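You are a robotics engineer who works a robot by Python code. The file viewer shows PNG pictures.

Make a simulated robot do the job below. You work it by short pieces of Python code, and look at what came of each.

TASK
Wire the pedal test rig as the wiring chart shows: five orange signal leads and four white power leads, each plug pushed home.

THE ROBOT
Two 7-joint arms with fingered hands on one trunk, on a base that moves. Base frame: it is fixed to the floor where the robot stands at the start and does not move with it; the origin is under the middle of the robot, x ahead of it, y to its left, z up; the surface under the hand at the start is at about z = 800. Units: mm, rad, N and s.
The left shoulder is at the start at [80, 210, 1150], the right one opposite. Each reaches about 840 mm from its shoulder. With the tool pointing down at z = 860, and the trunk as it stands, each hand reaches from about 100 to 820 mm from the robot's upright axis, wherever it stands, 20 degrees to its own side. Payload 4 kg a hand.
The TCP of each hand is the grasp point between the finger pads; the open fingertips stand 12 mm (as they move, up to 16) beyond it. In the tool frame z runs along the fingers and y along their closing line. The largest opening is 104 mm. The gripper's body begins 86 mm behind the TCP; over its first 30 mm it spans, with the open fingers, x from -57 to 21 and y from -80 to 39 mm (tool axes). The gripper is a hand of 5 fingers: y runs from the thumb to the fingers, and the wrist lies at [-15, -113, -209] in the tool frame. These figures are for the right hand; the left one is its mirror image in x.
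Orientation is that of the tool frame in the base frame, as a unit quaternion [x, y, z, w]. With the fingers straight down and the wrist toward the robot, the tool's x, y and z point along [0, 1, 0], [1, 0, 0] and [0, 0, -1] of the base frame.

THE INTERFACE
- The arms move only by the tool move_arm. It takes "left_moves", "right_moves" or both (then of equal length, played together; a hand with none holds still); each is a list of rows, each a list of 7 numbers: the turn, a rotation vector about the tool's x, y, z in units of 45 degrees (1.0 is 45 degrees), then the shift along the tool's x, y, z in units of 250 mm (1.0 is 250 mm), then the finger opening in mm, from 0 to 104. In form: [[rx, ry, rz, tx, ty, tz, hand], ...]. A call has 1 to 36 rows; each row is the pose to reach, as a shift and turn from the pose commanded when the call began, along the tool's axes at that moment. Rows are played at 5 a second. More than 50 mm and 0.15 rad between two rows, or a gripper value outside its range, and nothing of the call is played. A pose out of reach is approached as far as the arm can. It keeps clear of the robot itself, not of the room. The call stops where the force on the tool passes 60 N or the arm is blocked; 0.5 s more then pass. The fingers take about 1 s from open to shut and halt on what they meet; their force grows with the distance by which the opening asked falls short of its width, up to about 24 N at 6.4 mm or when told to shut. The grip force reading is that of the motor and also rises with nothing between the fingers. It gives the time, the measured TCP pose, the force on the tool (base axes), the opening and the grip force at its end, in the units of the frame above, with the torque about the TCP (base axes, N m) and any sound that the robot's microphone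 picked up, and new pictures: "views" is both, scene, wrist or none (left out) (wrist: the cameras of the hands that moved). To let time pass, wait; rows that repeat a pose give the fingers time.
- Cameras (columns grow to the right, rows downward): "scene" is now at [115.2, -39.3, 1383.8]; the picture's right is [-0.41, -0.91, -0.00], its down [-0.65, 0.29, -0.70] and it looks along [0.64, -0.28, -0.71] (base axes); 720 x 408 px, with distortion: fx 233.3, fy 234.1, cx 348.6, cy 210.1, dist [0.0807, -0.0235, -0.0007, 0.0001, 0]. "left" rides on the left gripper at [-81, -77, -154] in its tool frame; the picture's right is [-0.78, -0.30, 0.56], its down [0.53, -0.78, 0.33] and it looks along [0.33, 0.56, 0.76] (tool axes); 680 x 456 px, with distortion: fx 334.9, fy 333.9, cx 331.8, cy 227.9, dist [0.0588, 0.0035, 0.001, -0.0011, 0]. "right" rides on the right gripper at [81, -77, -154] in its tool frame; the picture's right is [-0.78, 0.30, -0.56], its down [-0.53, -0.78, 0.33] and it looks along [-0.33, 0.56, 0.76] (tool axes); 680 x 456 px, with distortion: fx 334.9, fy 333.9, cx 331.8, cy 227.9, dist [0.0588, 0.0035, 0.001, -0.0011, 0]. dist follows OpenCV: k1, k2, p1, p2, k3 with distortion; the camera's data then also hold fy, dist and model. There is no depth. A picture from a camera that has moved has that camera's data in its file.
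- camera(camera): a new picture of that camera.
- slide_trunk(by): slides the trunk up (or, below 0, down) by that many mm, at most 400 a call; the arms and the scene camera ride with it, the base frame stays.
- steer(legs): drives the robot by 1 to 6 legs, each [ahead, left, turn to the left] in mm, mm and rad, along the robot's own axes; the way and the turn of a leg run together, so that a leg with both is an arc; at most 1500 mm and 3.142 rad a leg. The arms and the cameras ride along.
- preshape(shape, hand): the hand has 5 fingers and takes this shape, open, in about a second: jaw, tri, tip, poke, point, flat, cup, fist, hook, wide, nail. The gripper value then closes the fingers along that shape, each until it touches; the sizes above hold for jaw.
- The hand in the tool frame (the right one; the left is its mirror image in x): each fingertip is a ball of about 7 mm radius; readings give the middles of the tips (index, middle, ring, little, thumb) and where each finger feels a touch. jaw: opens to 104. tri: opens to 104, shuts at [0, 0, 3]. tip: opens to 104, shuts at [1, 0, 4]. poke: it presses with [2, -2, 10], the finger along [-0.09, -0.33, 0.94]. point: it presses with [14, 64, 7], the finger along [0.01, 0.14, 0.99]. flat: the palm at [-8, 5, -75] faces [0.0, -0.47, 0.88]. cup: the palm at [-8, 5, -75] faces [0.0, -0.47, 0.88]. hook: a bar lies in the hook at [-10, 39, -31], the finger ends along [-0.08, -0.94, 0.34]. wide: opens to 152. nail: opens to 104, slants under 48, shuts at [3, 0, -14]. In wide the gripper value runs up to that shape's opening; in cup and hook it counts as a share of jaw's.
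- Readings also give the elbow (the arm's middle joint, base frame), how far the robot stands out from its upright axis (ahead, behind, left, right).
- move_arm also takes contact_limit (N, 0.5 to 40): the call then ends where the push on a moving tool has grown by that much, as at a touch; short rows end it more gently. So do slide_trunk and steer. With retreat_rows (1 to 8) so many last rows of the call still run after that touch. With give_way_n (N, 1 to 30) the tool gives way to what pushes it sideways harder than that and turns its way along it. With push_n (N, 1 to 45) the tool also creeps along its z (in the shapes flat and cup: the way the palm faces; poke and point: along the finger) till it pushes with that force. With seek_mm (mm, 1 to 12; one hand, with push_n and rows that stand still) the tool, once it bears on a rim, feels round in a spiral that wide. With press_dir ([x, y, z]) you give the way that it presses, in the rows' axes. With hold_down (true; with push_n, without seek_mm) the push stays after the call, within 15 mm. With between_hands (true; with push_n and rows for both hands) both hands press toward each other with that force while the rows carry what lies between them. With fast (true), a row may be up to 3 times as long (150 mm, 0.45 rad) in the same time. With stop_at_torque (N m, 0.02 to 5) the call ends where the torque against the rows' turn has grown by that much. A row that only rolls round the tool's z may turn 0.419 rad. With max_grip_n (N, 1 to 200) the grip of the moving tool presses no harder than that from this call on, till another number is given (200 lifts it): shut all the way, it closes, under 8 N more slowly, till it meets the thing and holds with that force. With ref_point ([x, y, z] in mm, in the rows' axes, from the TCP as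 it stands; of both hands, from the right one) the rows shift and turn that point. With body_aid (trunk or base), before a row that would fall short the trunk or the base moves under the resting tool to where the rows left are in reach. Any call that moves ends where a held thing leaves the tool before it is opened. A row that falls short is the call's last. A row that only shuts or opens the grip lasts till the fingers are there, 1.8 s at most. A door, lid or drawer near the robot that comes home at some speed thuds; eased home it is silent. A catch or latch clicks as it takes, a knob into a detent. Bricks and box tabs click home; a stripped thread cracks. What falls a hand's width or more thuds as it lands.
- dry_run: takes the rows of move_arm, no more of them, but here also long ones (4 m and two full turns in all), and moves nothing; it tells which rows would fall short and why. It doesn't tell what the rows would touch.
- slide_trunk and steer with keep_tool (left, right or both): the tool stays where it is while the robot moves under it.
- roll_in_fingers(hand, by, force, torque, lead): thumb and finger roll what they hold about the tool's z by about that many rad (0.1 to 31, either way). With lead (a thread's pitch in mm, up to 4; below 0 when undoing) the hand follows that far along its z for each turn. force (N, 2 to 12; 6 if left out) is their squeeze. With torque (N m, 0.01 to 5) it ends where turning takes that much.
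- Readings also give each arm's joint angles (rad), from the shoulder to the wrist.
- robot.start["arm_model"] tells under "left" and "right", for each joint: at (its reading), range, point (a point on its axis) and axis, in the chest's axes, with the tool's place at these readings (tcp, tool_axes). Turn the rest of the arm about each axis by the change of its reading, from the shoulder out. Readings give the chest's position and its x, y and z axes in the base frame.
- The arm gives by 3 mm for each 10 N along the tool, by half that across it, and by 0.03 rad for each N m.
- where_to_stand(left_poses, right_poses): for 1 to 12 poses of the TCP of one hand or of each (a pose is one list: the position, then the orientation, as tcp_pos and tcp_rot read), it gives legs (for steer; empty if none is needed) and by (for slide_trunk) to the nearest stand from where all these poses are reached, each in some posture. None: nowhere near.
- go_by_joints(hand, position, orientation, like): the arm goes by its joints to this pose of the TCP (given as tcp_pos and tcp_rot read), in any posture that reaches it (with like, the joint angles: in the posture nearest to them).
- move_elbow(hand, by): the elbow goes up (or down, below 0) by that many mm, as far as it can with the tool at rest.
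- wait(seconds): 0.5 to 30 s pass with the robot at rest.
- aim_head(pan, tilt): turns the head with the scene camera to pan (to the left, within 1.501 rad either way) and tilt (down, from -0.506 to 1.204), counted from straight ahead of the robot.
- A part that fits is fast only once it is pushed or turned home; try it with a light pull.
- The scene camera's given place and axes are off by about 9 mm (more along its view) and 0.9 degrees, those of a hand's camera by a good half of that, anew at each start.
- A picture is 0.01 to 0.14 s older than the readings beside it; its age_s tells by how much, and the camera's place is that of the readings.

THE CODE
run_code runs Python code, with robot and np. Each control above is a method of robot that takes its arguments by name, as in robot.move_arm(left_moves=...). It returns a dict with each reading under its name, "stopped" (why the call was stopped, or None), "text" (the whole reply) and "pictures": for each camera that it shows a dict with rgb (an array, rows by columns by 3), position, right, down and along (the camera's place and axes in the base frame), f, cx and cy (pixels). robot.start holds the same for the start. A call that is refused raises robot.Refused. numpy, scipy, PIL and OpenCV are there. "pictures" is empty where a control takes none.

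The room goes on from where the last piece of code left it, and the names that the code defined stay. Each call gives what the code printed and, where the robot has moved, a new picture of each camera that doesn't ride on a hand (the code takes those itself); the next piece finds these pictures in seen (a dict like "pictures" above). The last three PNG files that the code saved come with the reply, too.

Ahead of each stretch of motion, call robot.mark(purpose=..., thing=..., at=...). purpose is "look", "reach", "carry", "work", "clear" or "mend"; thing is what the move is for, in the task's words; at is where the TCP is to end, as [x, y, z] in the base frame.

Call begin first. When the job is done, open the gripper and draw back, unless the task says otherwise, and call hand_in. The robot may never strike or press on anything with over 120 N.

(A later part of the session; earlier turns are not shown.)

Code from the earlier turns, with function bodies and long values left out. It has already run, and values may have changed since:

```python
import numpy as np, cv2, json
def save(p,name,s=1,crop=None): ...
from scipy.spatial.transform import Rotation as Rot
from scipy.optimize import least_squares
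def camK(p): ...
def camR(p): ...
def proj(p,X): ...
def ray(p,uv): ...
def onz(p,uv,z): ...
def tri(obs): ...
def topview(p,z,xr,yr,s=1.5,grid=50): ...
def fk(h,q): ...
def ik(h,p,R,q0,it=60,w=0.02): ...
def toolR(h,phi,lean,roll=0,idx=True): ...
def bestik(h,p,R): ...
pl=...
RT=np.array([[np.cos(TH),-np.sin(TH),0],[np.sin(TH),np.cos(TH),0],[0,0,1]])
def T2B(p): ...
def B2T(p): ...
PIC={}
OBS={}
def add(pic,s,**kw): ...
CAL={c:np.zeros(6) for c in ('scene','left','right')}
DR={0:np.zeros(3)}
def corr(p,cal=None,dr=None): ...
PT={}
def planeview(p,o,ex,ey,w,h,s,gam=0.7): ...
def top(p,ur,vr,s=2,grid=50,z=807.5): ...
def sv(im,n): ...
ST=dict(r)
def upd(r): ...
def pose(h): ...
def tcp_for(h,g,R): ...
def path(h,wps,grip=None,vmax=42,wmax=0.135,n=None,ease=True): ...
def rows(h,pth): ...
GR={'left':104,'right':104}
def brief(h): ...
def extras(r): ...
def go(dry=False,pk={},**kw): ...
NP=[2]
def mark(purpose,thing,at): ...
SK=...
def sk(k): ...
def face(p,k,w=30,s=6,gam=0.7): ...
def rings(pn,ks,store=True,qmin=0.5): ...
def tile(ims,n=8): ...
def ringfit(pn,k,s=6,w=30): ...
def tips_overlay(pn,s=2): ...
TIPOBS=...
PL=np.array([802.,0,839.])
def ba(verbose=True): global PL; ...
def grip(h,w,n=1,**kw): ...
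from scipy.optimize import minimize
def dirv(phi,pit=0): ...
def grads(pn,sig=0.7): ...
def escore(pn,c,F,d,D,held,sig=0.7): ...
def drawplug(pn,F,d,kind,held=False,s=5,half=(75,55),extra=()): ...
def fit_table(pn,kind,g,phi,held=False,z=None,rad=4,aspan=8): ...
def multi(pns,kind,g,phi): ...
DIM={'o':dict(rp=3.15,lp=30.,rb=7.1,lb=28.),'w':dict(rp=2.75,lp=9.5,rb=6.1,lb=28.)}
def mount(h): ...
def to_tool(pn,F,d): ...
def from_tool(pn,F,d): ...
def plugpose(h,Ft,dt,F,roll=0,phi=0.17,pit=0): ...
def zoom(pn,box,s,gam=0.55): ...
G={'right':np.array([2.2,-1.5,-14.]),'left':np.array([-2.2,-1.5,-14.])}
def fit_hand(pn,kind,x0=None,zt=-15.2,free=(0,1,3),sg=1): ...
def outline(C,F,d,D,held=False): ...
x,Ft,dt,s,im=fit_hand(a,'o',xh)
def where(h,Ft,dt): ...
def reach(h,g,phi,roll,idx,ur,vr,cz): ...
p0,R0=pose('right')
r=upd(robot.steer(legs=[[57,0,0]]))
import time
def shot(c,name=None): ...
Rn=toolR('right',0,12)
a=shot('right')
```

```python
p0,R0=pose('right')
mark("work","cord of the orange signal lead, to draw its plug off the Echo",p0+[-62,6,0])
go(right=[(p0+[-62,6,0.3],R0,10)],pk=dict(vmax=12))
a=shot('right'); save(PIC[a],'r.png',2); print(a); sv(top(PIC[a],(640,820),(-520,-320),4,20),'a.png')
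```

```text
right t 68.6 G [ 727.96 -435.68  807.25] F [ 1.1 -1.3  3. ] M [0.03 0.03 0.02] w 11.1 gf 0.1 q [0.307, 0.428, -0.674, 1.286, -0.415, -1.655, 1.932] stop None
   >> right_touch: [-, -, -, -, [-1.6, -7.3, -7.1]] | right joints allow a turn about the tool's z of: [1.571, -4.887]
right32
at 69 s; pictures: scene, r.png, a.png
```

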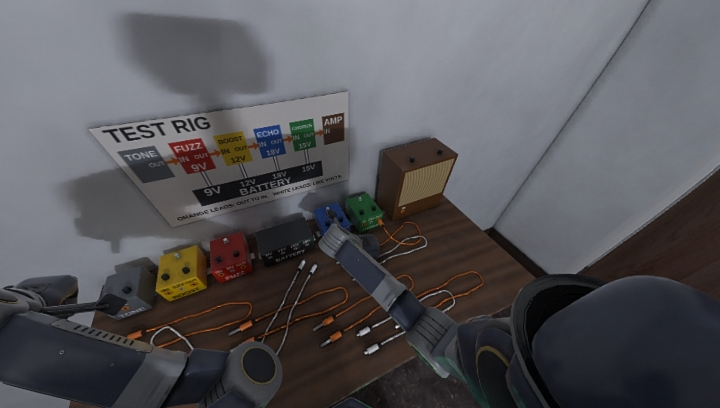

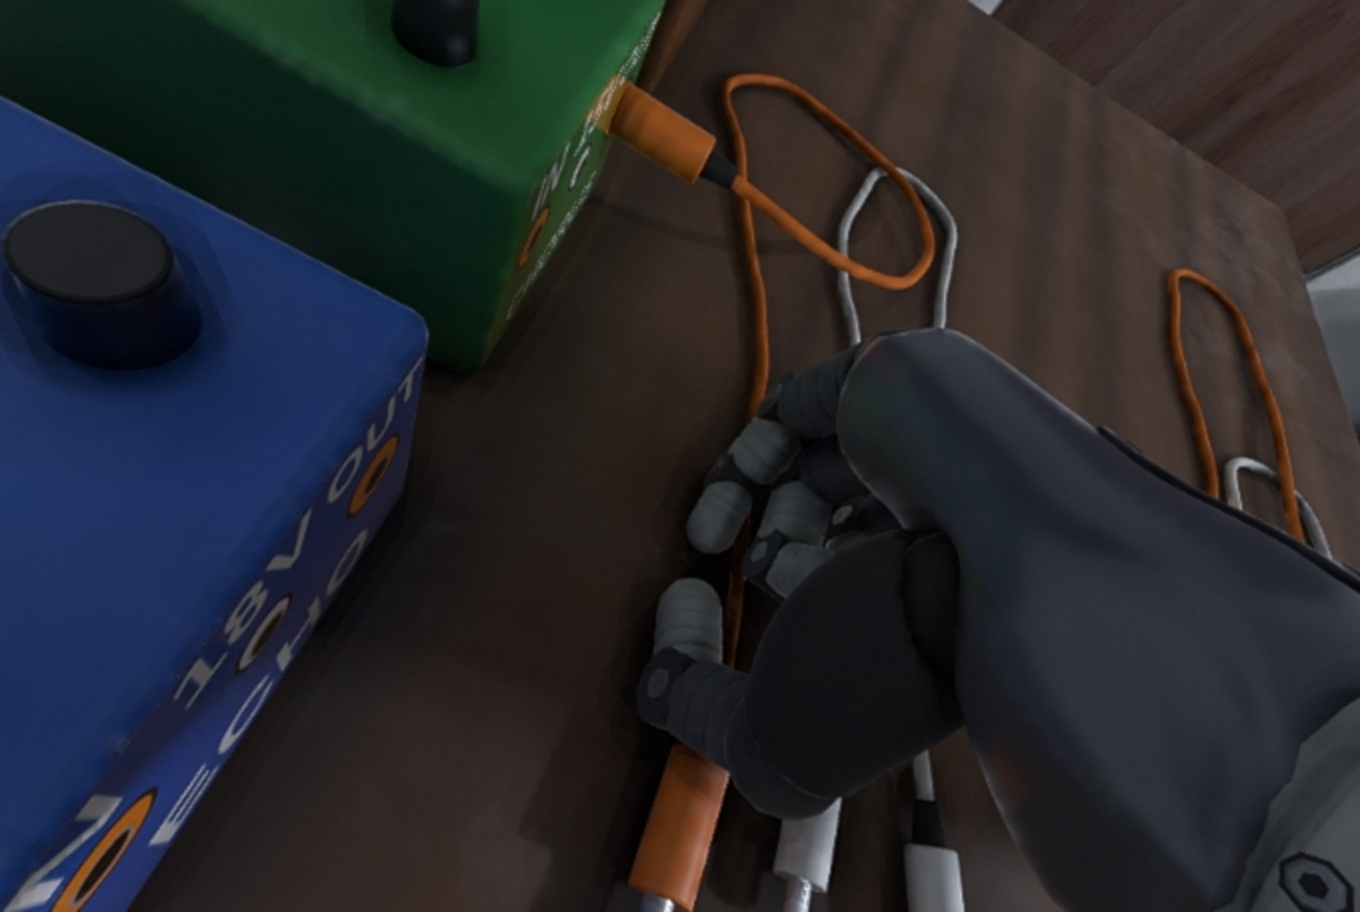

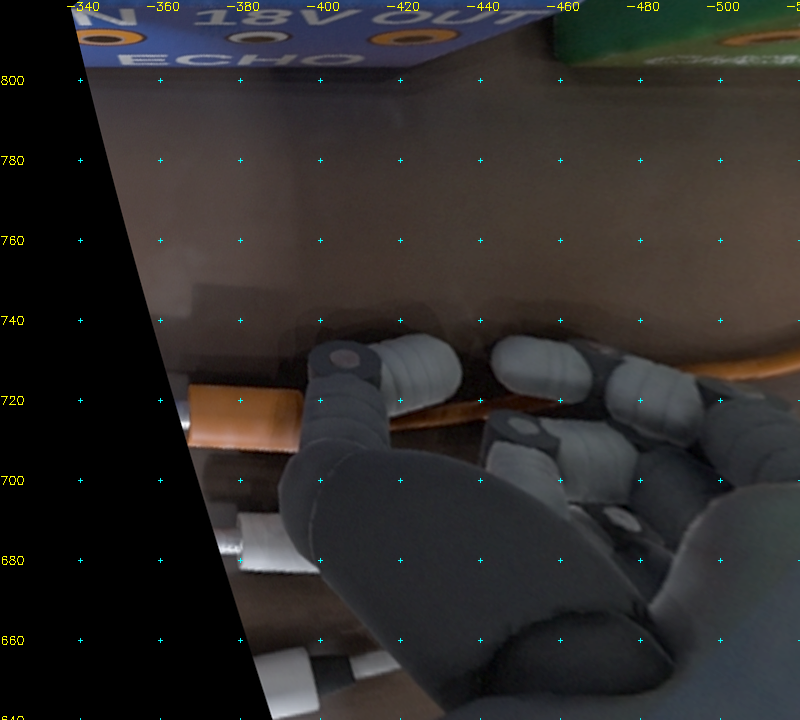

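```python
def mount0(h):
    Rs=[];ts=[]
    for k,p in PIC.items():
        if p['cam']==h and 'st' in p:
            st=p['st'];R=Rot.from_quat(st[h+'_tcp_rot']).as_matrix()
            Rs.append(R.T@camR(p).T); ts.append(R.T@(p['position']-st[h+'_tcp_pos']))
    return Rot.from_matrix(np.array(Rs)).mean().as_matrix(),np.mean(ts,0)
print(mount0('right'),mount0('left'))
Rm,tm=mount('right')
HANDOBS=[('right',Rm.T@(np.array([14.66,0.05,-12.6])-tm),np.array([16.0,-1.4,-15.2]))]
KNOWN={'cho_out':np.array([805.0,-538.1,842.3])}
rings('right22',['cho_out']); 
def corr(p,cal=None,dr=None,pp=None):
    cal=CAL[p['cam']] if cal is None else cal
    R=camR(p); R2=Rot.from_rotvec(cal[:3]).as_matrix()@R
    pos=p['position']+R.T@cal[3:]
    d=(DR if dr is None else dr).get(p.get('stand',1))
    if d is not None:
        Z=Rot.from_rotvec([0,0,d[2]]).as_matrix(); pos=Z@pos+np.array([d[0],d[1],0]); R2=R2@Z.T
    if pp is not None:
        pos=pos+pp[3:]; R2=Rot.from_rotvec(pp[:3]).as_matrix()@R2
    return dict(p,position=pos,right=R2[0],down=R2[1],along=R2[2])
PP={}
def ba(verbose=True):
    global PL
    from scipy.sparse import lil_matrix
    names=sorted({k for _,k in OBS if k in SK or sum(1 for a,b in OBS if b==k)>=2})
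    pics=sorted({a for a,b in OBS if b in names})
    for k in names:
        if k not in PT: PT[k]=T2B(sk(k)) if k in SK else tri([(corr(PIC[a]),uv) for (a,b),uv in OBS.items() if b==k])[0]
    cams=['scene','left','right']; n0=24+6*len(pics); M0={h:mount0(h) for h in cams[1:]}
    x0=np.r_[np.concatenate([CAL[c] for c in cams]),DR[0],PL,np.concatenate([PP.get(a,np.zeros(6)) for a in pics]),np.concatenate([PT[k] for k in names])]
    idx={a:[(names.index(b),uv,0.25 if (b in SK and PIC[a]['cam']!='scene' and a!='left1') else 0.6) for (aa,b),uv in OBS.items() if aa==a and b in names] for a in pics}
    idx={a:([i[0] for i in v],np.array([u[1] for u in v]),np.array([u[2] for u in v])[:,None]) for a,v in idx.items()}
    si=[i for i,k in enumerate(names) if k in SK]
    tp=[(PIC[a]['cam'],PIC[a],np.array(PIC[a]['st'][PIC[a]['cam']+'_fingertips'][j]),uv) for a,j,uv in TIPOBS]
    def tocam(h,x,Xt): c=x[6*cams.index(h):][:6]; return Rot.from_rotvec(c[:3]).apply(M0[h][0].T@(Xt-M0[h][1])-c[3:])
    def f(x):
        X=x[n0:].reshape(-1,3); out=[]
        for j,a in enumerate(pics):
            c=cams.index(PIC[a]['cam']); pp=x[24+6*j:30+6*j]; pc=corr(PIC[a],x[6*c:6*c+6],{0:x[18:21]},pp)
            out.append(((proj(pc,X[idx[a][0]])-idx[a][1])/idx[a][2]).ravel()); out.append(pp/np.array([.002]*3+[.9]*3))
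        for h,p,Y,uv in tp: out.append((proj(dict(p,position=np.zeros(3),right=[1,0,0],down=[0,1,0],along=[0,0,1]),tocam(h,x,Y))-uv)/2)
        for h,Xc,Xt in HANDOBS: out.append((tocam(h,x,Xt)-Xc)/0.3)
        for k,v in KNOWN.items(): out.append((B2T(X[names.index(k)])-v)/0.8)
        for c in range(3):
            s=1 if c==0 else 0.55
            out.append(x[6*c:6*c+3]/(0.009*s)); out.append(x[6*c+3:6*c+6]/(7*s))
        out.append(x[18:21]/np.array([1.5,1.5,0.002]))
        S=B2T(X[si]); out.append((S[:,0]-x[21]-x[22]*(S[:,1]+215))/0.2); out.append((S[:,2]-x[23])/0.1)
        return np.concatenate(out)
    s=least_squares(f,x0,loss='soft_l1',f_scale=2,x_scale='jac',max_nfev=25)
    x=s.x
    for i,c in enumerate(cams): CAL[c]=x[6*i:6*i+6]
    DR[0]=x[18:21]; PL=x[21:24]
    for j,a in enumerate(pics): PP[a]=x[24+6*j:30+6*j]
    for i,k in enumerate(names): PT[k]=x[n0+3*i:n0+3+3*i]
    if verbose:
        for c in cams: print(c,np.degrees(CAL[c][:3]),CAL[c][3:])
        print('drift',DR[0][:2],np.degrees(DR[0][2]),'plane',PL[0],np.degrees(PL[1]),PL[2],'hand',[tocam(h,x,Xt)-Xc for h,Xc,Xt in HANDOBS])
        print({a:np.round(B2T(PP[a][3:]),1).tolist() for a in pics})
        print({k:np.round(sk(k),1).tolist() for k in SK})
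t0=time.time(); ba(); print(time.time()-t0)
print(fit_hand('right21','o',[16,-1.4,-15.2,-1.2,0],free=(0,1,2,3))[0])
print(multi(['right1','right2','right5','right7'],'o',[739,-382,806.8],93))
```

```text
(array([[-0.78, -0.54, -0.33],
       [ 0.3 , -0.78,  0.56],
       [-0.56,  0.33,  0.76]]), array([  80.49,  -76.08, -152.79])) (array([[-0.78,  0.53,  0.34],
       [-0.3 , -0.78,  0.55],
       [ 0.56,  0.33,  0.76]]), array([ -82.1 ,  -76.27, -152.03]))
scene [-0.32  0.32  0.  ] [ 1.84  1.06 -3.2 ]
left [ 0.24  0.03 -0.12] [-6.25  1.77  7.53]
right [0.45 0.1  0.29] [-3.21 -2.87 -4.8 ]
drift [-0.46  0.03] -0.020289890635926865 plane 803.3880247845806 -0.26195705315804263 842.8117502941665 hand [array([-0.01, -0.  , -0.23])]
{'left0': [0.2, -0.1, -0.8], 'left1': [-0.2, -0.5, 0.4], 'left3': [0.1, 0.5, -0.0], 'right0': [-0.2, 0.0, -0.2], 'right1': [0.4, -1.0, -0.2], 'right11': [-0.2, -0.4, 0.1], 'right2': [1.1, 0.8, 0.2], 'right22': [-1.5, 0.5, -0.7], 'right5': [1.0, 0.5, 0.8], 'right7': [-0.4, 0.8, -0.3], 'scene0': [-0.1, 0.1, -0.2], 'scene1': [0.1, -0.1, 0.0], 'scene4': [-0.0, 0.0, 0.2]}
{'tone_out': [801.4, 217.5, 842.8], 'boost_in': [801.8, 122.4, 842.8], 'boost_v': [802.0, 92.2, 842.8], 'boost_out': [802.1, 62.2, 842.8], 'fuzz_in': [802.4, -7.5, 842.8], 'fuzz_v': [802.6, -37.6, 842.8], 'fuzz_out': [802.7, -67.7, 842.8], 'bat9': [803.1, -147.9, 842.8], 'bat12': [803.3, -188.0, 842.8], 'bat15': [803.4, -228.1, 842.8], 'bat18': [803.6, -268.1, 842.8], 'echo_in': [804.0, -348.5, 842.8], 'echo_v': [804.1, -378.7, 842.8], 'echo_out': [804.3, -408.5, 842.8], 'cho_in': [804.6, -478.7, 842.8], 'cho_v': [804.7, -508.9, 842.8], 'cho_out': [804.9, -539.0, 842.8], 'amp_in': [805.3, -644.5, 842.8]}
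21.650328159332275
[ 16.25  -0.97 -14.76  -0.97   0.  ]
[ 737.47 -383.52  811.23   92.42    2.99   29.49    7.07   27.57]
at 69 s; pictures: none, as the robot has not moved
```

```python
GS={'nail':np.array([2.2,-1.5,-14.]),'tip':np.array([0.7,-0.8,2.5])}
def shape(h,s):
    r=upd(robot.preshape(shape=s,hand=h)); GR[h]=100; G[h]=GS[s]*np.array([1 if h=='right' else -1,1,1])
p0,R0=pose('right'); Rg=toolR('right',87,20)
mark("reach","orange signal lead, second plug (for Amp IN)",[716,-383,810])
go(right=[(p0+[3,0,30],toolR('right',8,12),10),(np.array([712,-392,870.]),Rg,30)])
shape('right','tip')
go(right=[(tcp_for('right',[716,-384,838],Rg),Rg,24)],pk=dict(vmax=9))
a=shot('right'); print(a)
g,ph,s=fit_table(a,'o',(716,-381),87); print(g,ph,s); print(fit_table(a,'w',(684,-393),90))
sv(np.hstack([top(PIC[a],(650,760),(-450,-330),5,20),drawplug(a,g+dirv(ph)*14,dirv(ph),'o')]),'a.png')
```

```text
right t 71.7 G [ 711.44 -393.69  884.1 ] F [ 0.56 -0.7  -1.2 ] M [ 0.02 -0.01 -0.01] w 29.0 gf 0.1 q [0.86, 0.264, -0.681, 1.709, 0.525, -1.274, 0.038] stop None
   >> right joints allow a turn about the tool's z of: [1.571, -2.967]
right t 74.3 G [ 715.05 -385.64  837.99] F [0.8  0.58 0.5 ] M [-0.03 -0.01 -0.04] w 29.4 gf 10.2 q [0.846, 0.225, -0.686, 1.635, 0.499, -1.18, 0.0] stop None
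   >> right joints allow a turn about the tool's z of: [2.793, -2.967]
right33
[ 718.56 -383.99  806.8 ] 92.26756979945446 0.5723422467524184
(array([ 684.37, -394.35,  806.  ]), np.float64(87.39627990072702), np.float64(0.5215762580123376))
at 74 s; pictures: scene, a.png
```

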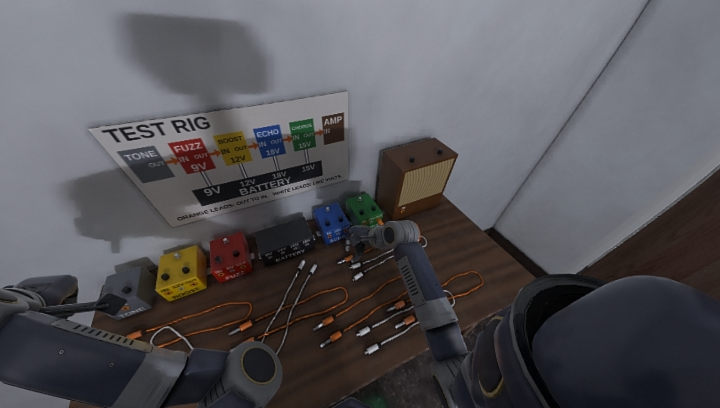

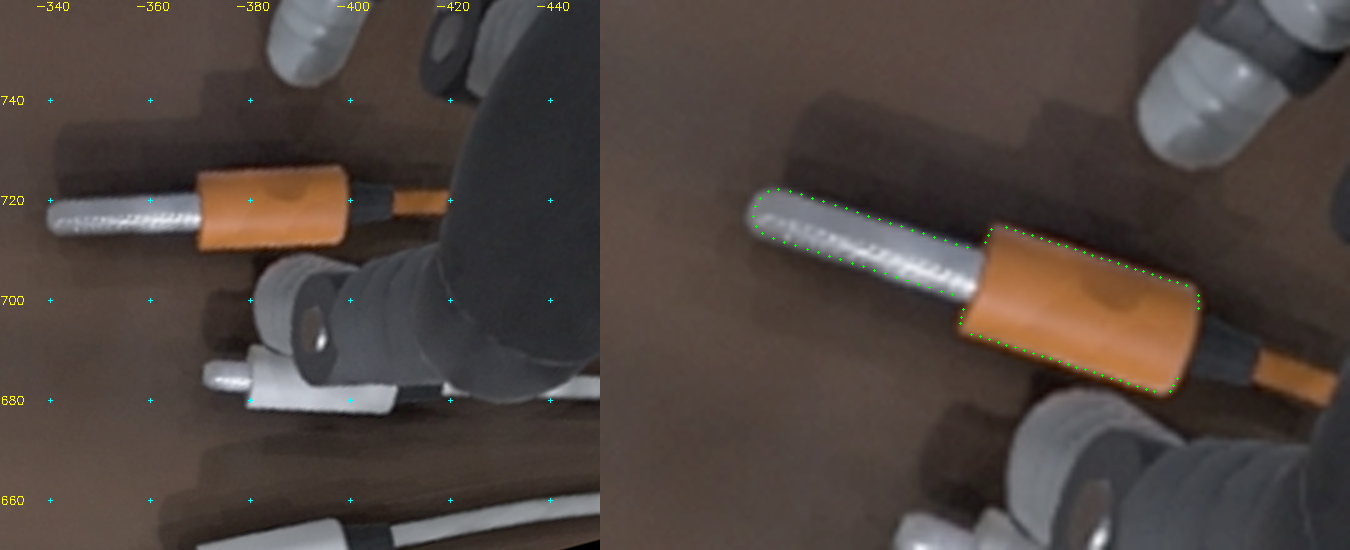

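```python
def down_dir(h): return [float(v) for v in pose(h)[1].T@np.array([0,0,-1.])]
def touch(h):
    t=[l for l in ST['text'].split('\n') if l.startswith(h+'_touch')]; return t
Rg=toolR('right',92.3,20); g=np.array([718.0,-384.3,0])+Rg[:,1]*1.5-dirv(92.3)*1.5
go(right=[(tcp_for('right',g+[0,0,824],Rg),Rg,24),(tcp_for('right',g+[0,0,811.5],Rg),Rg,24)],pk=dict(vmax=10))
grip('right',24,2,push_n=4,press_dir=down_dir('right'))
a=shot('right'); im1=zoom(a,(250,200,410,380),4,0.6)
grip('right',0,2,push_n=4,press_dir=down_dir('right'),max_grip_n=8)
a=shot('right'); sv(np.hstack([im1,zoom(a,(250,200,410,380),4,0.6)]),'r.png')
```

```text
right t 75.6 G [ 720.01 -385.52  810.79] F [ 0.08  0.12 -0.8 ] M [-0.03 -0.03  0.01] w 25.0 gf 0.0 q [0.883, 0.255, -0.731, 1.518, 0.602, -1.114, -0.131] stop None
   >> right joints allow a turn about the tool's z of: [3.142, -2.269]
right t 76.3 G [ 720.29 -385.36  809.89] F [-0.81 -1.92  5.6 ] M [-0.02  0.12  0.01] w 25.5 gf 0.0 q [0.881, 0.257, -0.731, 1.515, 0.602, -1.11, -0.133] stop None
   >> left_mean force: [0.0, -0.36, 0.11] | right_mean force: [-0.1, -0.38, 2.19] | right_touch: [-, -, -, -, [-5.4, -22.0, 11.2]] | right joints allow a turn about the tool's z of: [3.316, -2.269]
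   tips [[0.5, 18.6, 4.2], [0.3, -19.3, 2.7]]
right t 78.2 G [ 721.02 -385.41  810.39] F [0.24 1.28 3.2 ] M [ 0.01 -0.02  0.01] w 8.9 gf 8.0 q [0.881, 0.253, -0.731, 1.517, 0.6, -1.108, -0.133] stop None
   >> left_mean force: [-0.07, 0.06, -0.43] | right_mean force: [-0.65, 0.04, 3.14] | right_touch: [[0.2, 7.2, 5.1], -, -, -, [-0.4, -7.1, 4.5]] | right joints allow a turn about the tool's z of: [3.316, -2.269]
   tips [[1.9, 10.6, 4.6], [1.1, -12.6, 2.9]]
at 78 s; pictures: scene, r.png
```

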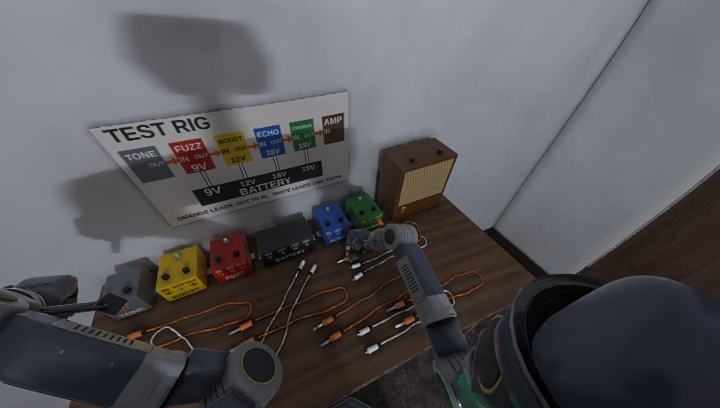

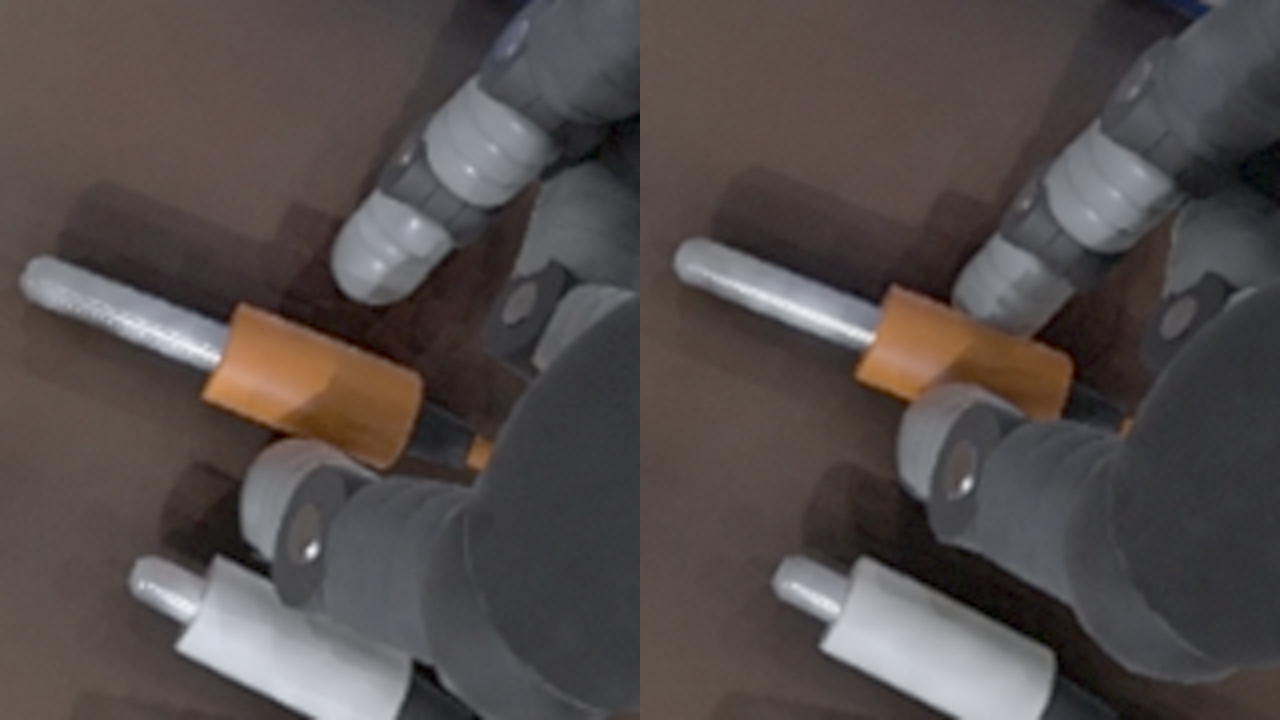

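```python
grip('right',0,2,push_n=4,press_dir=down_dir('right'),max_grip_n=200)
A1=shot('right'); im1=zoom(A1,(250,200,410,380),4,0.6)
p0,R0=pose('right')
mark("carry","orange signal lead, second plug to Amp IN",[790,-644,843])
go(right=[(p0+[0,0,32],R0,0)],pk=dict(vmax=10)); print(ST['right_fingertips'])
a=shot('right'); sv(np.hstack([im1,zoom(a,(250,200,410,380),4,0.6)]),'r.png')
b=shot('scene'); sv(top(PIC[b],(500,840),(-760,-320),2.5,50),'b.png')
```

```text
right t 79.1 G [ 720.94 -385.53  810.49] F [-1.16  0.16  3.7 ] M [ 0.    0.   -0.01] w 7.9 gf 23.9 q [0.881, 0.253, -0.73, 1.517, 0.602, -1.108, -0.133] stop None
   >> left_mean force: [0.05, 0.14, -0.29] | right_mean force: [-0.48, 0.17, 3.54] | right_touch: [[1.1, 7.2, 4.2], -, -, -, [1.3, -6.8, 3.9]] | right joints allow a turn about the tool's z of: [3.316, -2.269]
   tips [[1.0, 9.8, 4.4], [1.1, -11.2, 2.3]]
right t 80.7 G [ 721.5  -385.3   839.19] F [ 0.6  -0.89 -1.  ] M [-0.03 -0.03  0.02] w 8.6 gf 10.9 q [0.869, 0.284, -0.721, 1.59, 0.593, -1.19, -0.073] stop None
   >> right_touch: [[1.3, 7.7, 5.3], -, -, -, [-0.9, -5.3, 3.9]] | right joints allow a turn about the tool's z of: [1.92, -2.793]
[[1.5, 11.0, 4.1], [-7.7, -2.0, -58.7], [-24.6, -4.7, -65.4], [-37.3, -6.2, -70.9], [1.6, -11.0, 3.0]]
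at 81 s; pictures: scene, r.png, b.png
```

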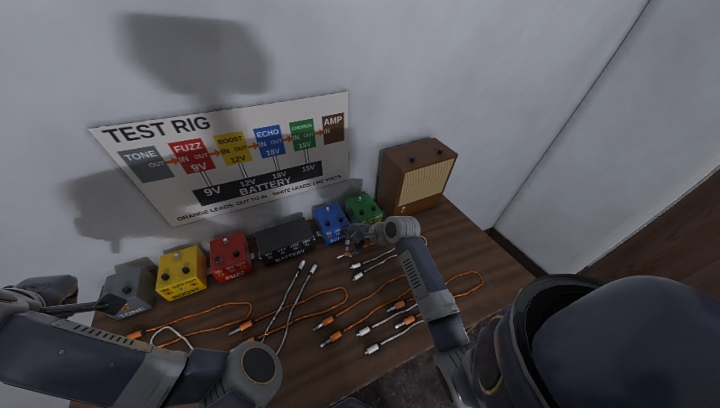

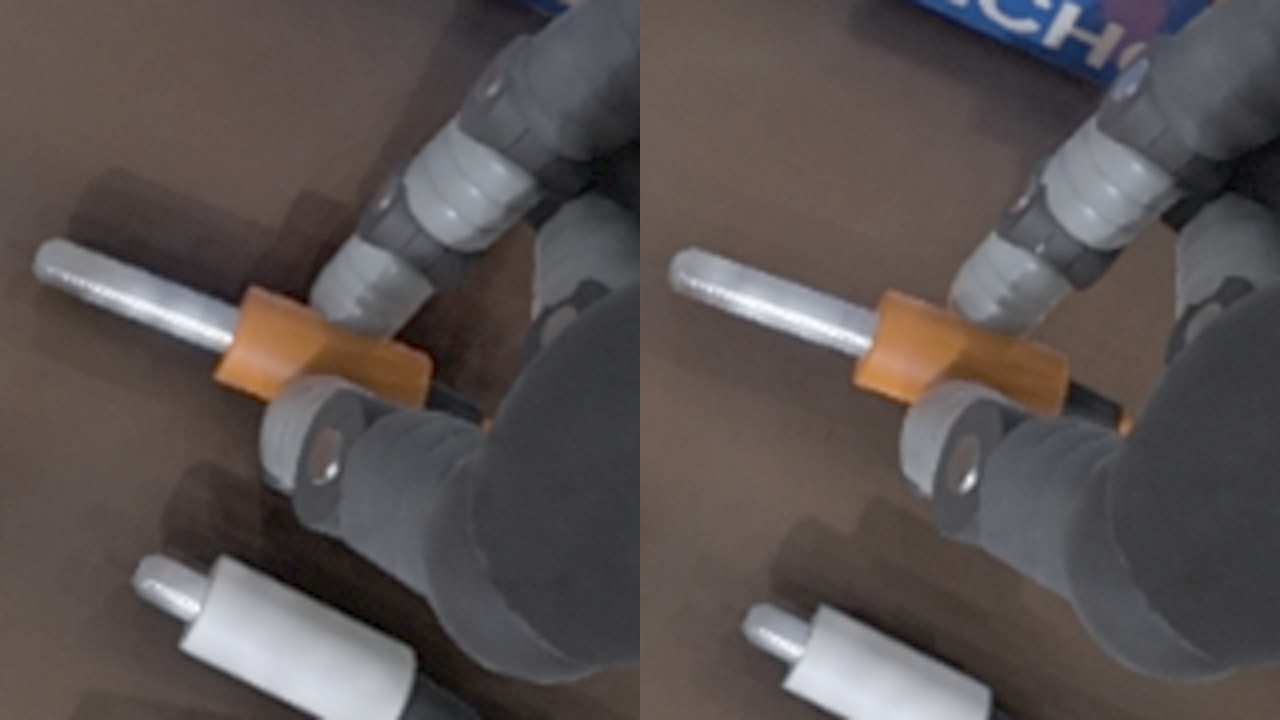

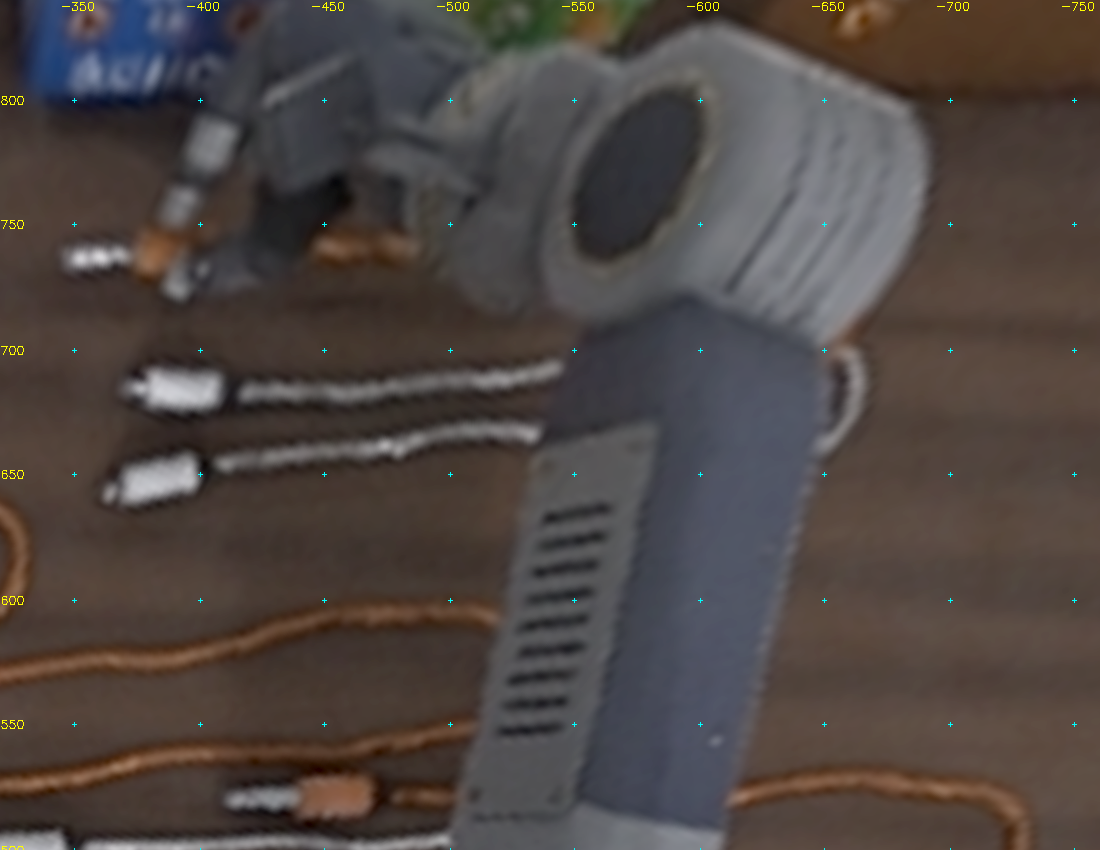

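```python
def fit_hand(pn,kind,x0=None,zt=-15.2,free=(0,1,3),sg=1,lean=0,xc=2,yc=-1.5):
    """x: body middle's place (along, y, across) in the leaned tool frame is kept simple: front centre (3), yaw, pitch"""
    c=corr(PIC[pn]);D=DIM[kind]; h=PIC[pn]['cam']; Rm,tm=mount(h); Rc=camR(c)
    M=RT.T@Rc.T@Rm.T; o=B2T(c['position'])-M@tm
    a=np.radians(lean); L=np.array([[sg*np.cos(a),0,-sg*np.sin(a)],[0,1,0],[np.sin(a),0,np.cos(a)]]); O=np.array([xc,yc,zt])
    def un(x): return O+L@x[:3],L@dirv(x[3],x[4])
    def full(y,b): x=b.copy(); x[list(free)]=y; return x
    def f(y,b,sig): F,d=un(full(y,b)); return -escore(pn,c,M@F+o,M@d,D,'hand' if lean==0 else True,sig)
    if x0 is None: st=[np.array([a,b,0,e,0.]) for a in np.arange(8,23,2) for b in (-3,-1.5,0,1.5,3) for e in (-9,-6,-3,0,3,6,9)]
    else: st=[np.array(x0,float)+np.array([a,b,0,e,0]) for a in(-1,0,1) for b in(-1,0,1) for e in(-2,0,2)]
    sc=[f(x[list(free)],x,1.2) for x in st]; best=None
    for i in np.argsort(sc)[:4]:
        b=st[i]; y=b[list(free)]; r=minimize(f,y,args=(b,0.7),method='Nelder-Mead',options=dict(initial_simplex=np.vstack([y,y+np.diag(np.array([.7,.7,1.5,1.5,3])[list(free)])]),xatol=.02,fatol=1e-5))
        if best is None or r.fun<best[0]: best=(r.fun,full(r.x,b))
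    x=best[1]; F,d=un(x)
    return x,F,d,-best[0],drawplug(pn,M@F+o,M@d,kind,'hand' if lean==0 else True,s=4,half=(70,55))
a2=shot('right')
HK=dict(zt=5.5,lean=20,xc=0.5,yc=0)
ims=[]
for pn in (A1,a,a2):
    x,Ft,dt,s,im=fit_hand(pn,'o',**HK); print(pn,x,s,Ft,dt); ims.append(im)
    print('    free z',fit_hand(pn,'o',x,free=(0,1,2,3),**HK)[0])
print(fit_table(A1,'o',(721,-384),92,held=True),from_tool(A1,Ft,dt))
sv(np.hstack(ims),'a.png')
```

```text
right36 [14.85  0.08  0.   -0.56  0.  ] 0.6007075103612728 [14.45  0.08 10.58] [ 0.94 -0.01  0.34]
    free z [14.84 -0.46 -1.33 -0.78  0.  ]
right37 [14.96 -0.61  0.   -2.88  0.  ] 0.5531496753766378 [14.56 -0.61 10.62] [ 0.94 -0.05  0.34]
    free z [14.91 -1.49 -2.11 -3.03  0.  ]
right39 [14.99 -0.6   0.   -2.94  0.  ] 0.5300528497507999 [14.59 -0.6  10.63] [ 0.94 -0.05  0.34]
    free z [14.92 -1.53 -2.2  -3.02  0.  ]
(array([ 720.43, -383.88,  806.8 ]), np.float64(92.34291269796967), np.float64(0.5992836784185425)) (array([ 718.85, -369.76,  807.56]), array([-0.08,  1.  , -0.  ]))
at 81 s; pictures: a.png
```

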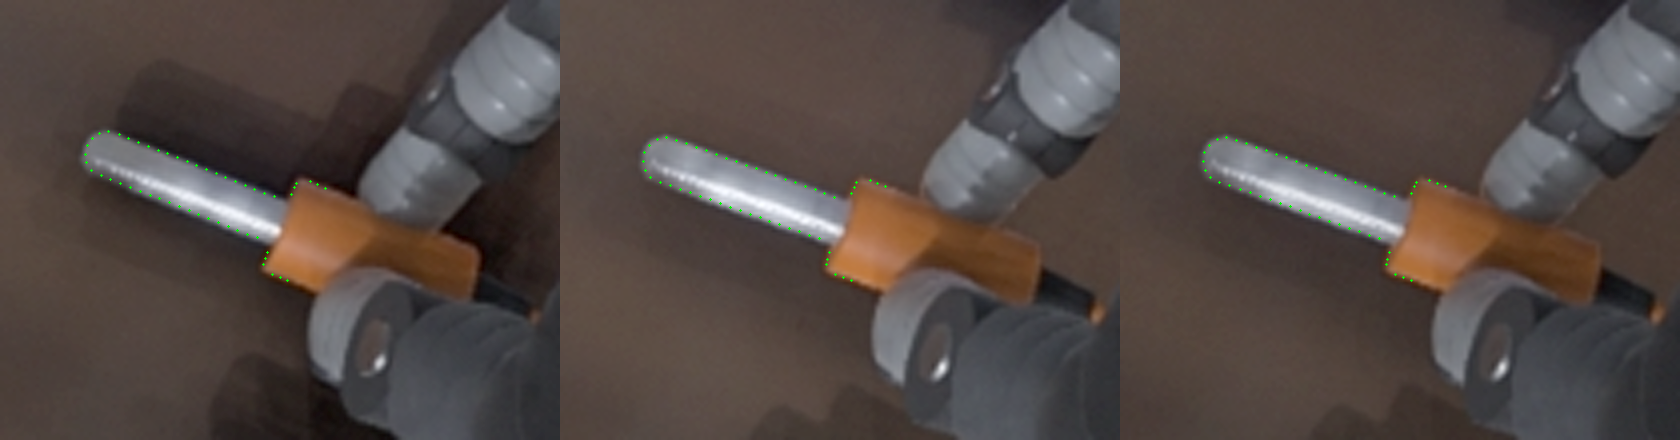

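```python
xh=x; S=sk('amp_in'); AX=dirv(0.25)
W=[plugpose('right',Ft,dt,[708,-420,875],0,72)+(0,),plugpose('right',Ft,dt,[700,-540,890],-3,35)+(0,),plugpose('right',Ft,dt,S-AX*85+[0,0,10],-8)+(0,)]
go(right=W,pk=dict(vmax=26,wmax=0.11))
a=shot('right');print(a); save(PIC[a],'r.png',2)
x,Ft,dt,s,im=fit_hand(a,'o',xh,**HK); print(x,s,where('right',Ft,dt)); 
sv(np.hstack([im,cv2.resize(rings(a,['amp_in'],False)[0],(440,440))]),'a.png')
```

```text
right t 84.7 G [ 702.46 -642.08  857.71] F [ 0.63  0.85 -0.1 ] M [ 0.01 -0.03 -0.05] w 9.0 gf 10.6 q [0.801, 0.323, -0.59, 1.515, -0.56, -1.332, 1.532] stop None
   >> right_touch: [[1.7, 7.0, 4.6], -, -, -, [0.7, -6.1, 5.2]] | right joints allow a turn about the tool's z of: [2.094, -4.538]
right40
[15.83  0.69  0.    1.39  0.  ] 0.3613024938469425 (array([ 719.05, -644.75,  855.22]), np.float64(-4.064907439657855), np.float64(0.7300920054956075))
at 85 s; pictures: scene, r.png, a.png
```

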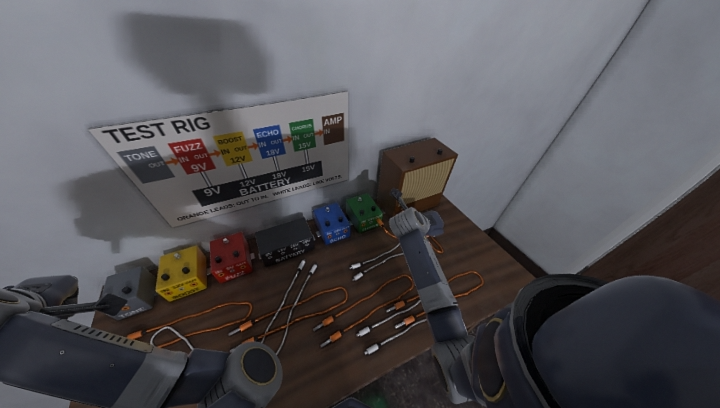

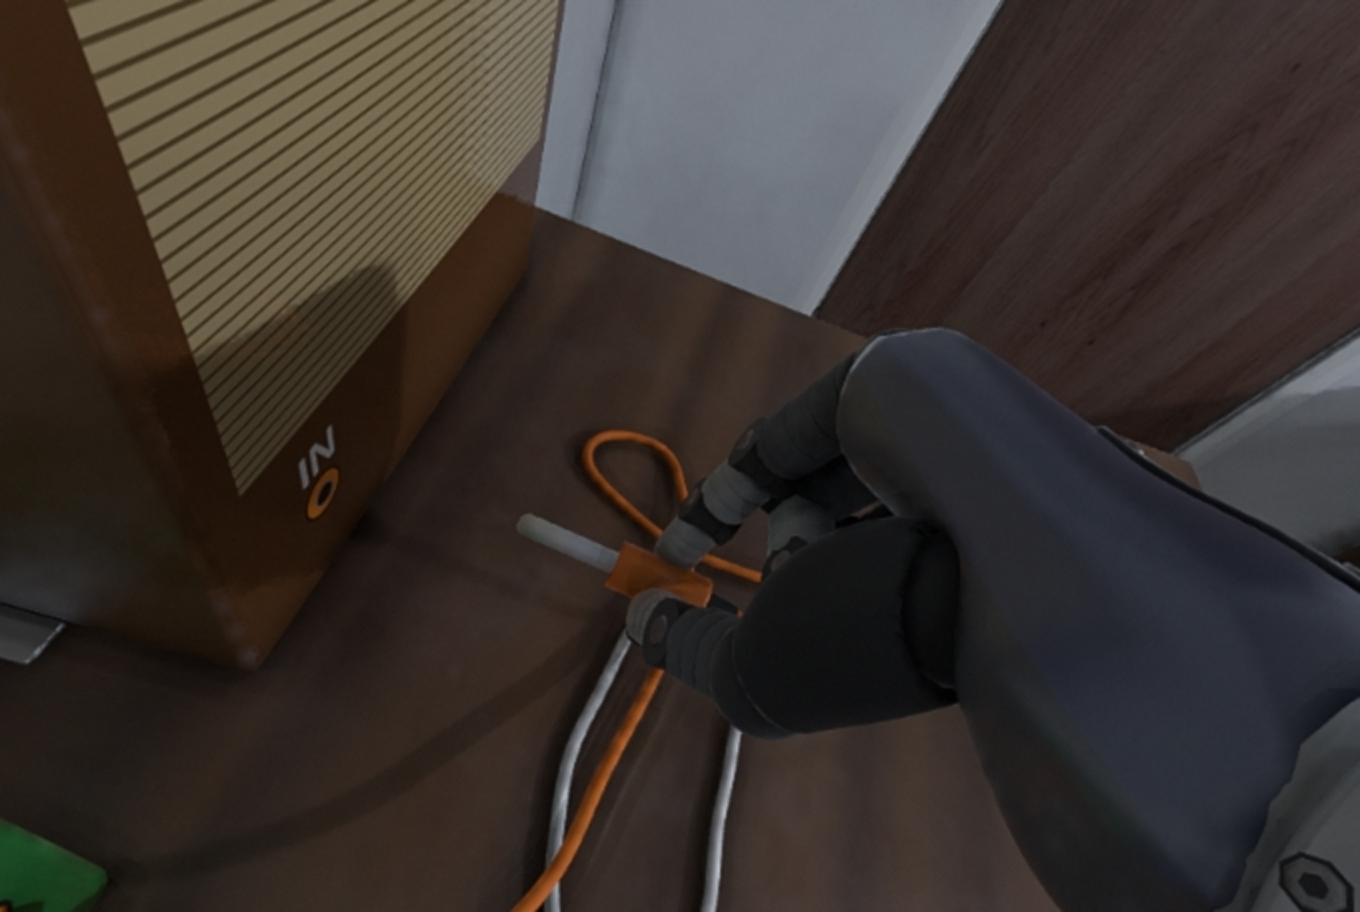

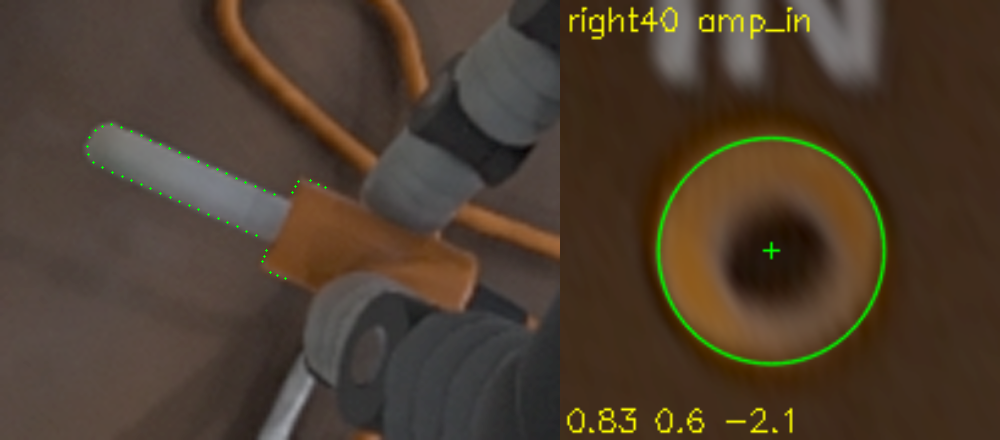

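```python
xh=x; S=sk('amp_in')+[0,0.3,-0.8]
go(right=[plugpose('right',Ft,dt,S-AX*58+[0,0,2],-8)+(0,),plugpose('right',Ft,dt,S-AX*36,-8)+(0,)],pk=dict(vmax=18))
a=shot('right');print(a); save(PIC[a],'r.png',2)
x,Ft,dt,s,im=fit_hand(a,'o',xh,**HK); print(x,s,where('right',Ft,dt),S)
print(fit_hand(a,'o',x,free=(0,1,2,3,4),**HK)[0])
F,d=from_tool(a,Ft,dt)
sv(np.hstack([drawplug(a,F,d,'o',True,s=5,half=(90,55),extra=[S,F+d*36,F+d*30]),cv2.resize(rings(a,['amp_in'],False)[0],(550,550))]),'a.png')
```

```text
right t 86.1 G [ 753.87 -644.32  844.  ] F [ 0.39  0.08 -0.6 ] M [-0.03  0.03  0.03] w 8.0 gf 11.0 q [0.723, 0.457, -0.579, 1.318, -0.485, -1.26, 1.559] stop None
   >> right_touch: [[1.1, 6.6, 4.9], -, -, -, [1.2, -6.7, 5.2]] | right joints allow a turn about the tool's z of: [1.92, -4.189]
right41
[15.14  0.24  0.    2.27  0.  ] 0.30370896922667223 (array([ 769.88, -645.31,  841.3 ]), np.float64(-0.7496824119597496), np.float64(0.3867412696455155)) [ 805.34 -644.21  842.01]
[14.65 -1.06 -2.92 -1.27 -7.87]
at 86 s; pictures: scene, r.png, a.png
```

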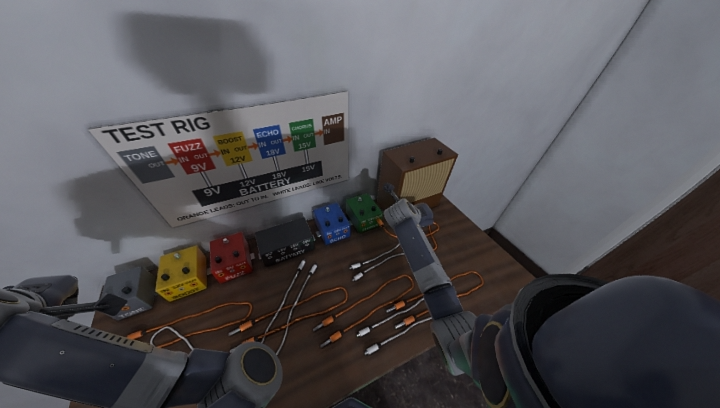

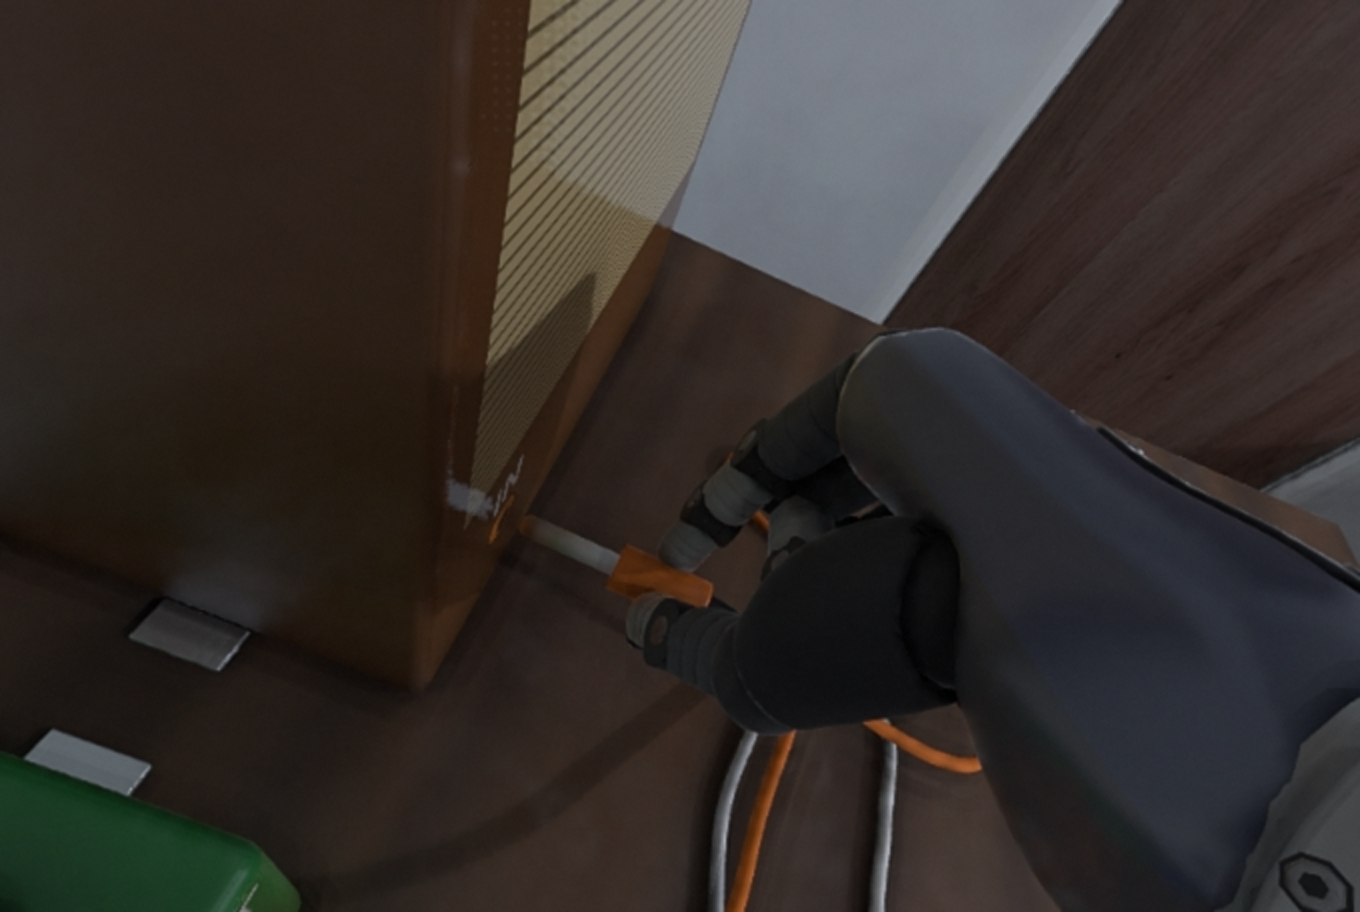

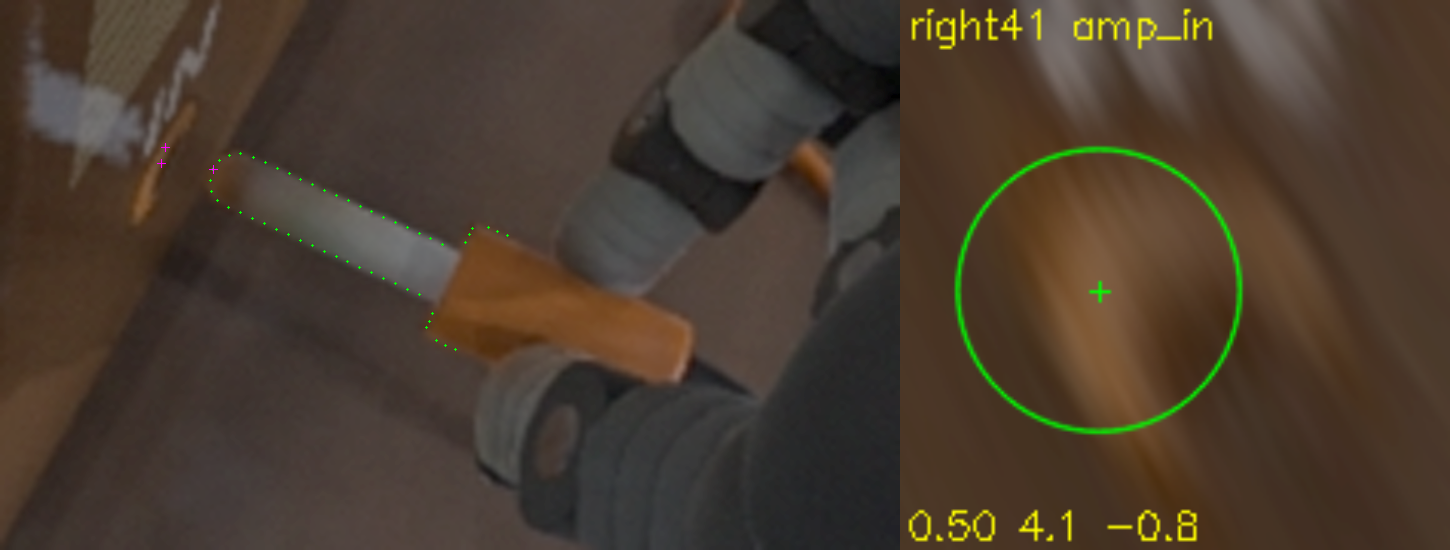

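```python
def show_where(h):
    F,ph,pi=where(h,Ft,dt); print('   F-S',F-S,'yaw %.1f pitch %.1f'%(ph,pi)); return F-S
def feed(h,roll,depth,cl=6):
    """from the mouth: in to 'depth' mm short of home"""
    lp=DIM[KIND]['lp']
    return go(**{h:[plugpose(h,Ft,dt,S-AX*(lp+2.5),roll)+(0,),plugpose(h,Ft,dt,S-AX*depth,roll)+(0,)]},pk=dict(vmax=3),contact_limit=cl)
def seek(h,n=12,w=4):
    r=upd(robot.move_arm(**{h+'_moves':[[0,0,0,0,0,0,0]]*3},push_n=n,seek_mm=w,press_dir=[float(v) for v in pose(h)[1].T@AX])); brief(h); extras(r); return r
KIND='o'; S=sk('amp_in')+[0,0.5,-0.8]
mark("work","orange plug into Amp IN",plugpose('right',Ft,dt,S,-8)[0])
r=feed('right',-8,10); show_where('right')
a=shot('right'); sv(zoom(a,(200,190,400,350),5,0.6),'r.png')
```

```text
right t 88.5 G [ 771.31 -643.7   845.89] F [-3.04 -0.15  0.9 ] M [-0.   -0.04 -0.04] w 7.5 gf 21.6 q [0.682, 0.511, -0.576, 1.251, -0.475, -1.257, 1.566] stop stopped in row 10 (right hand): the force on the tool changed by as much as was asked; the commanded pose now lies on the row's line, as far along as the tool got
   >> right_touch: [[1.2, 6.8, 5.4], -, -, -, [-1.5, -6.6, 3.7]] | right joints allow a turn about the tool's z of: [1.92, -3.84] | stopped in row 10 (right hand): the force on the tool changed by as much as was asked; the commanded pose now lies on the row's line, as far along as the tool got
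   F-S [-18.03  -0.4    1.04] yaw 0.3 pitch -0.1
at 89 s; pictures: scene, r.png
```

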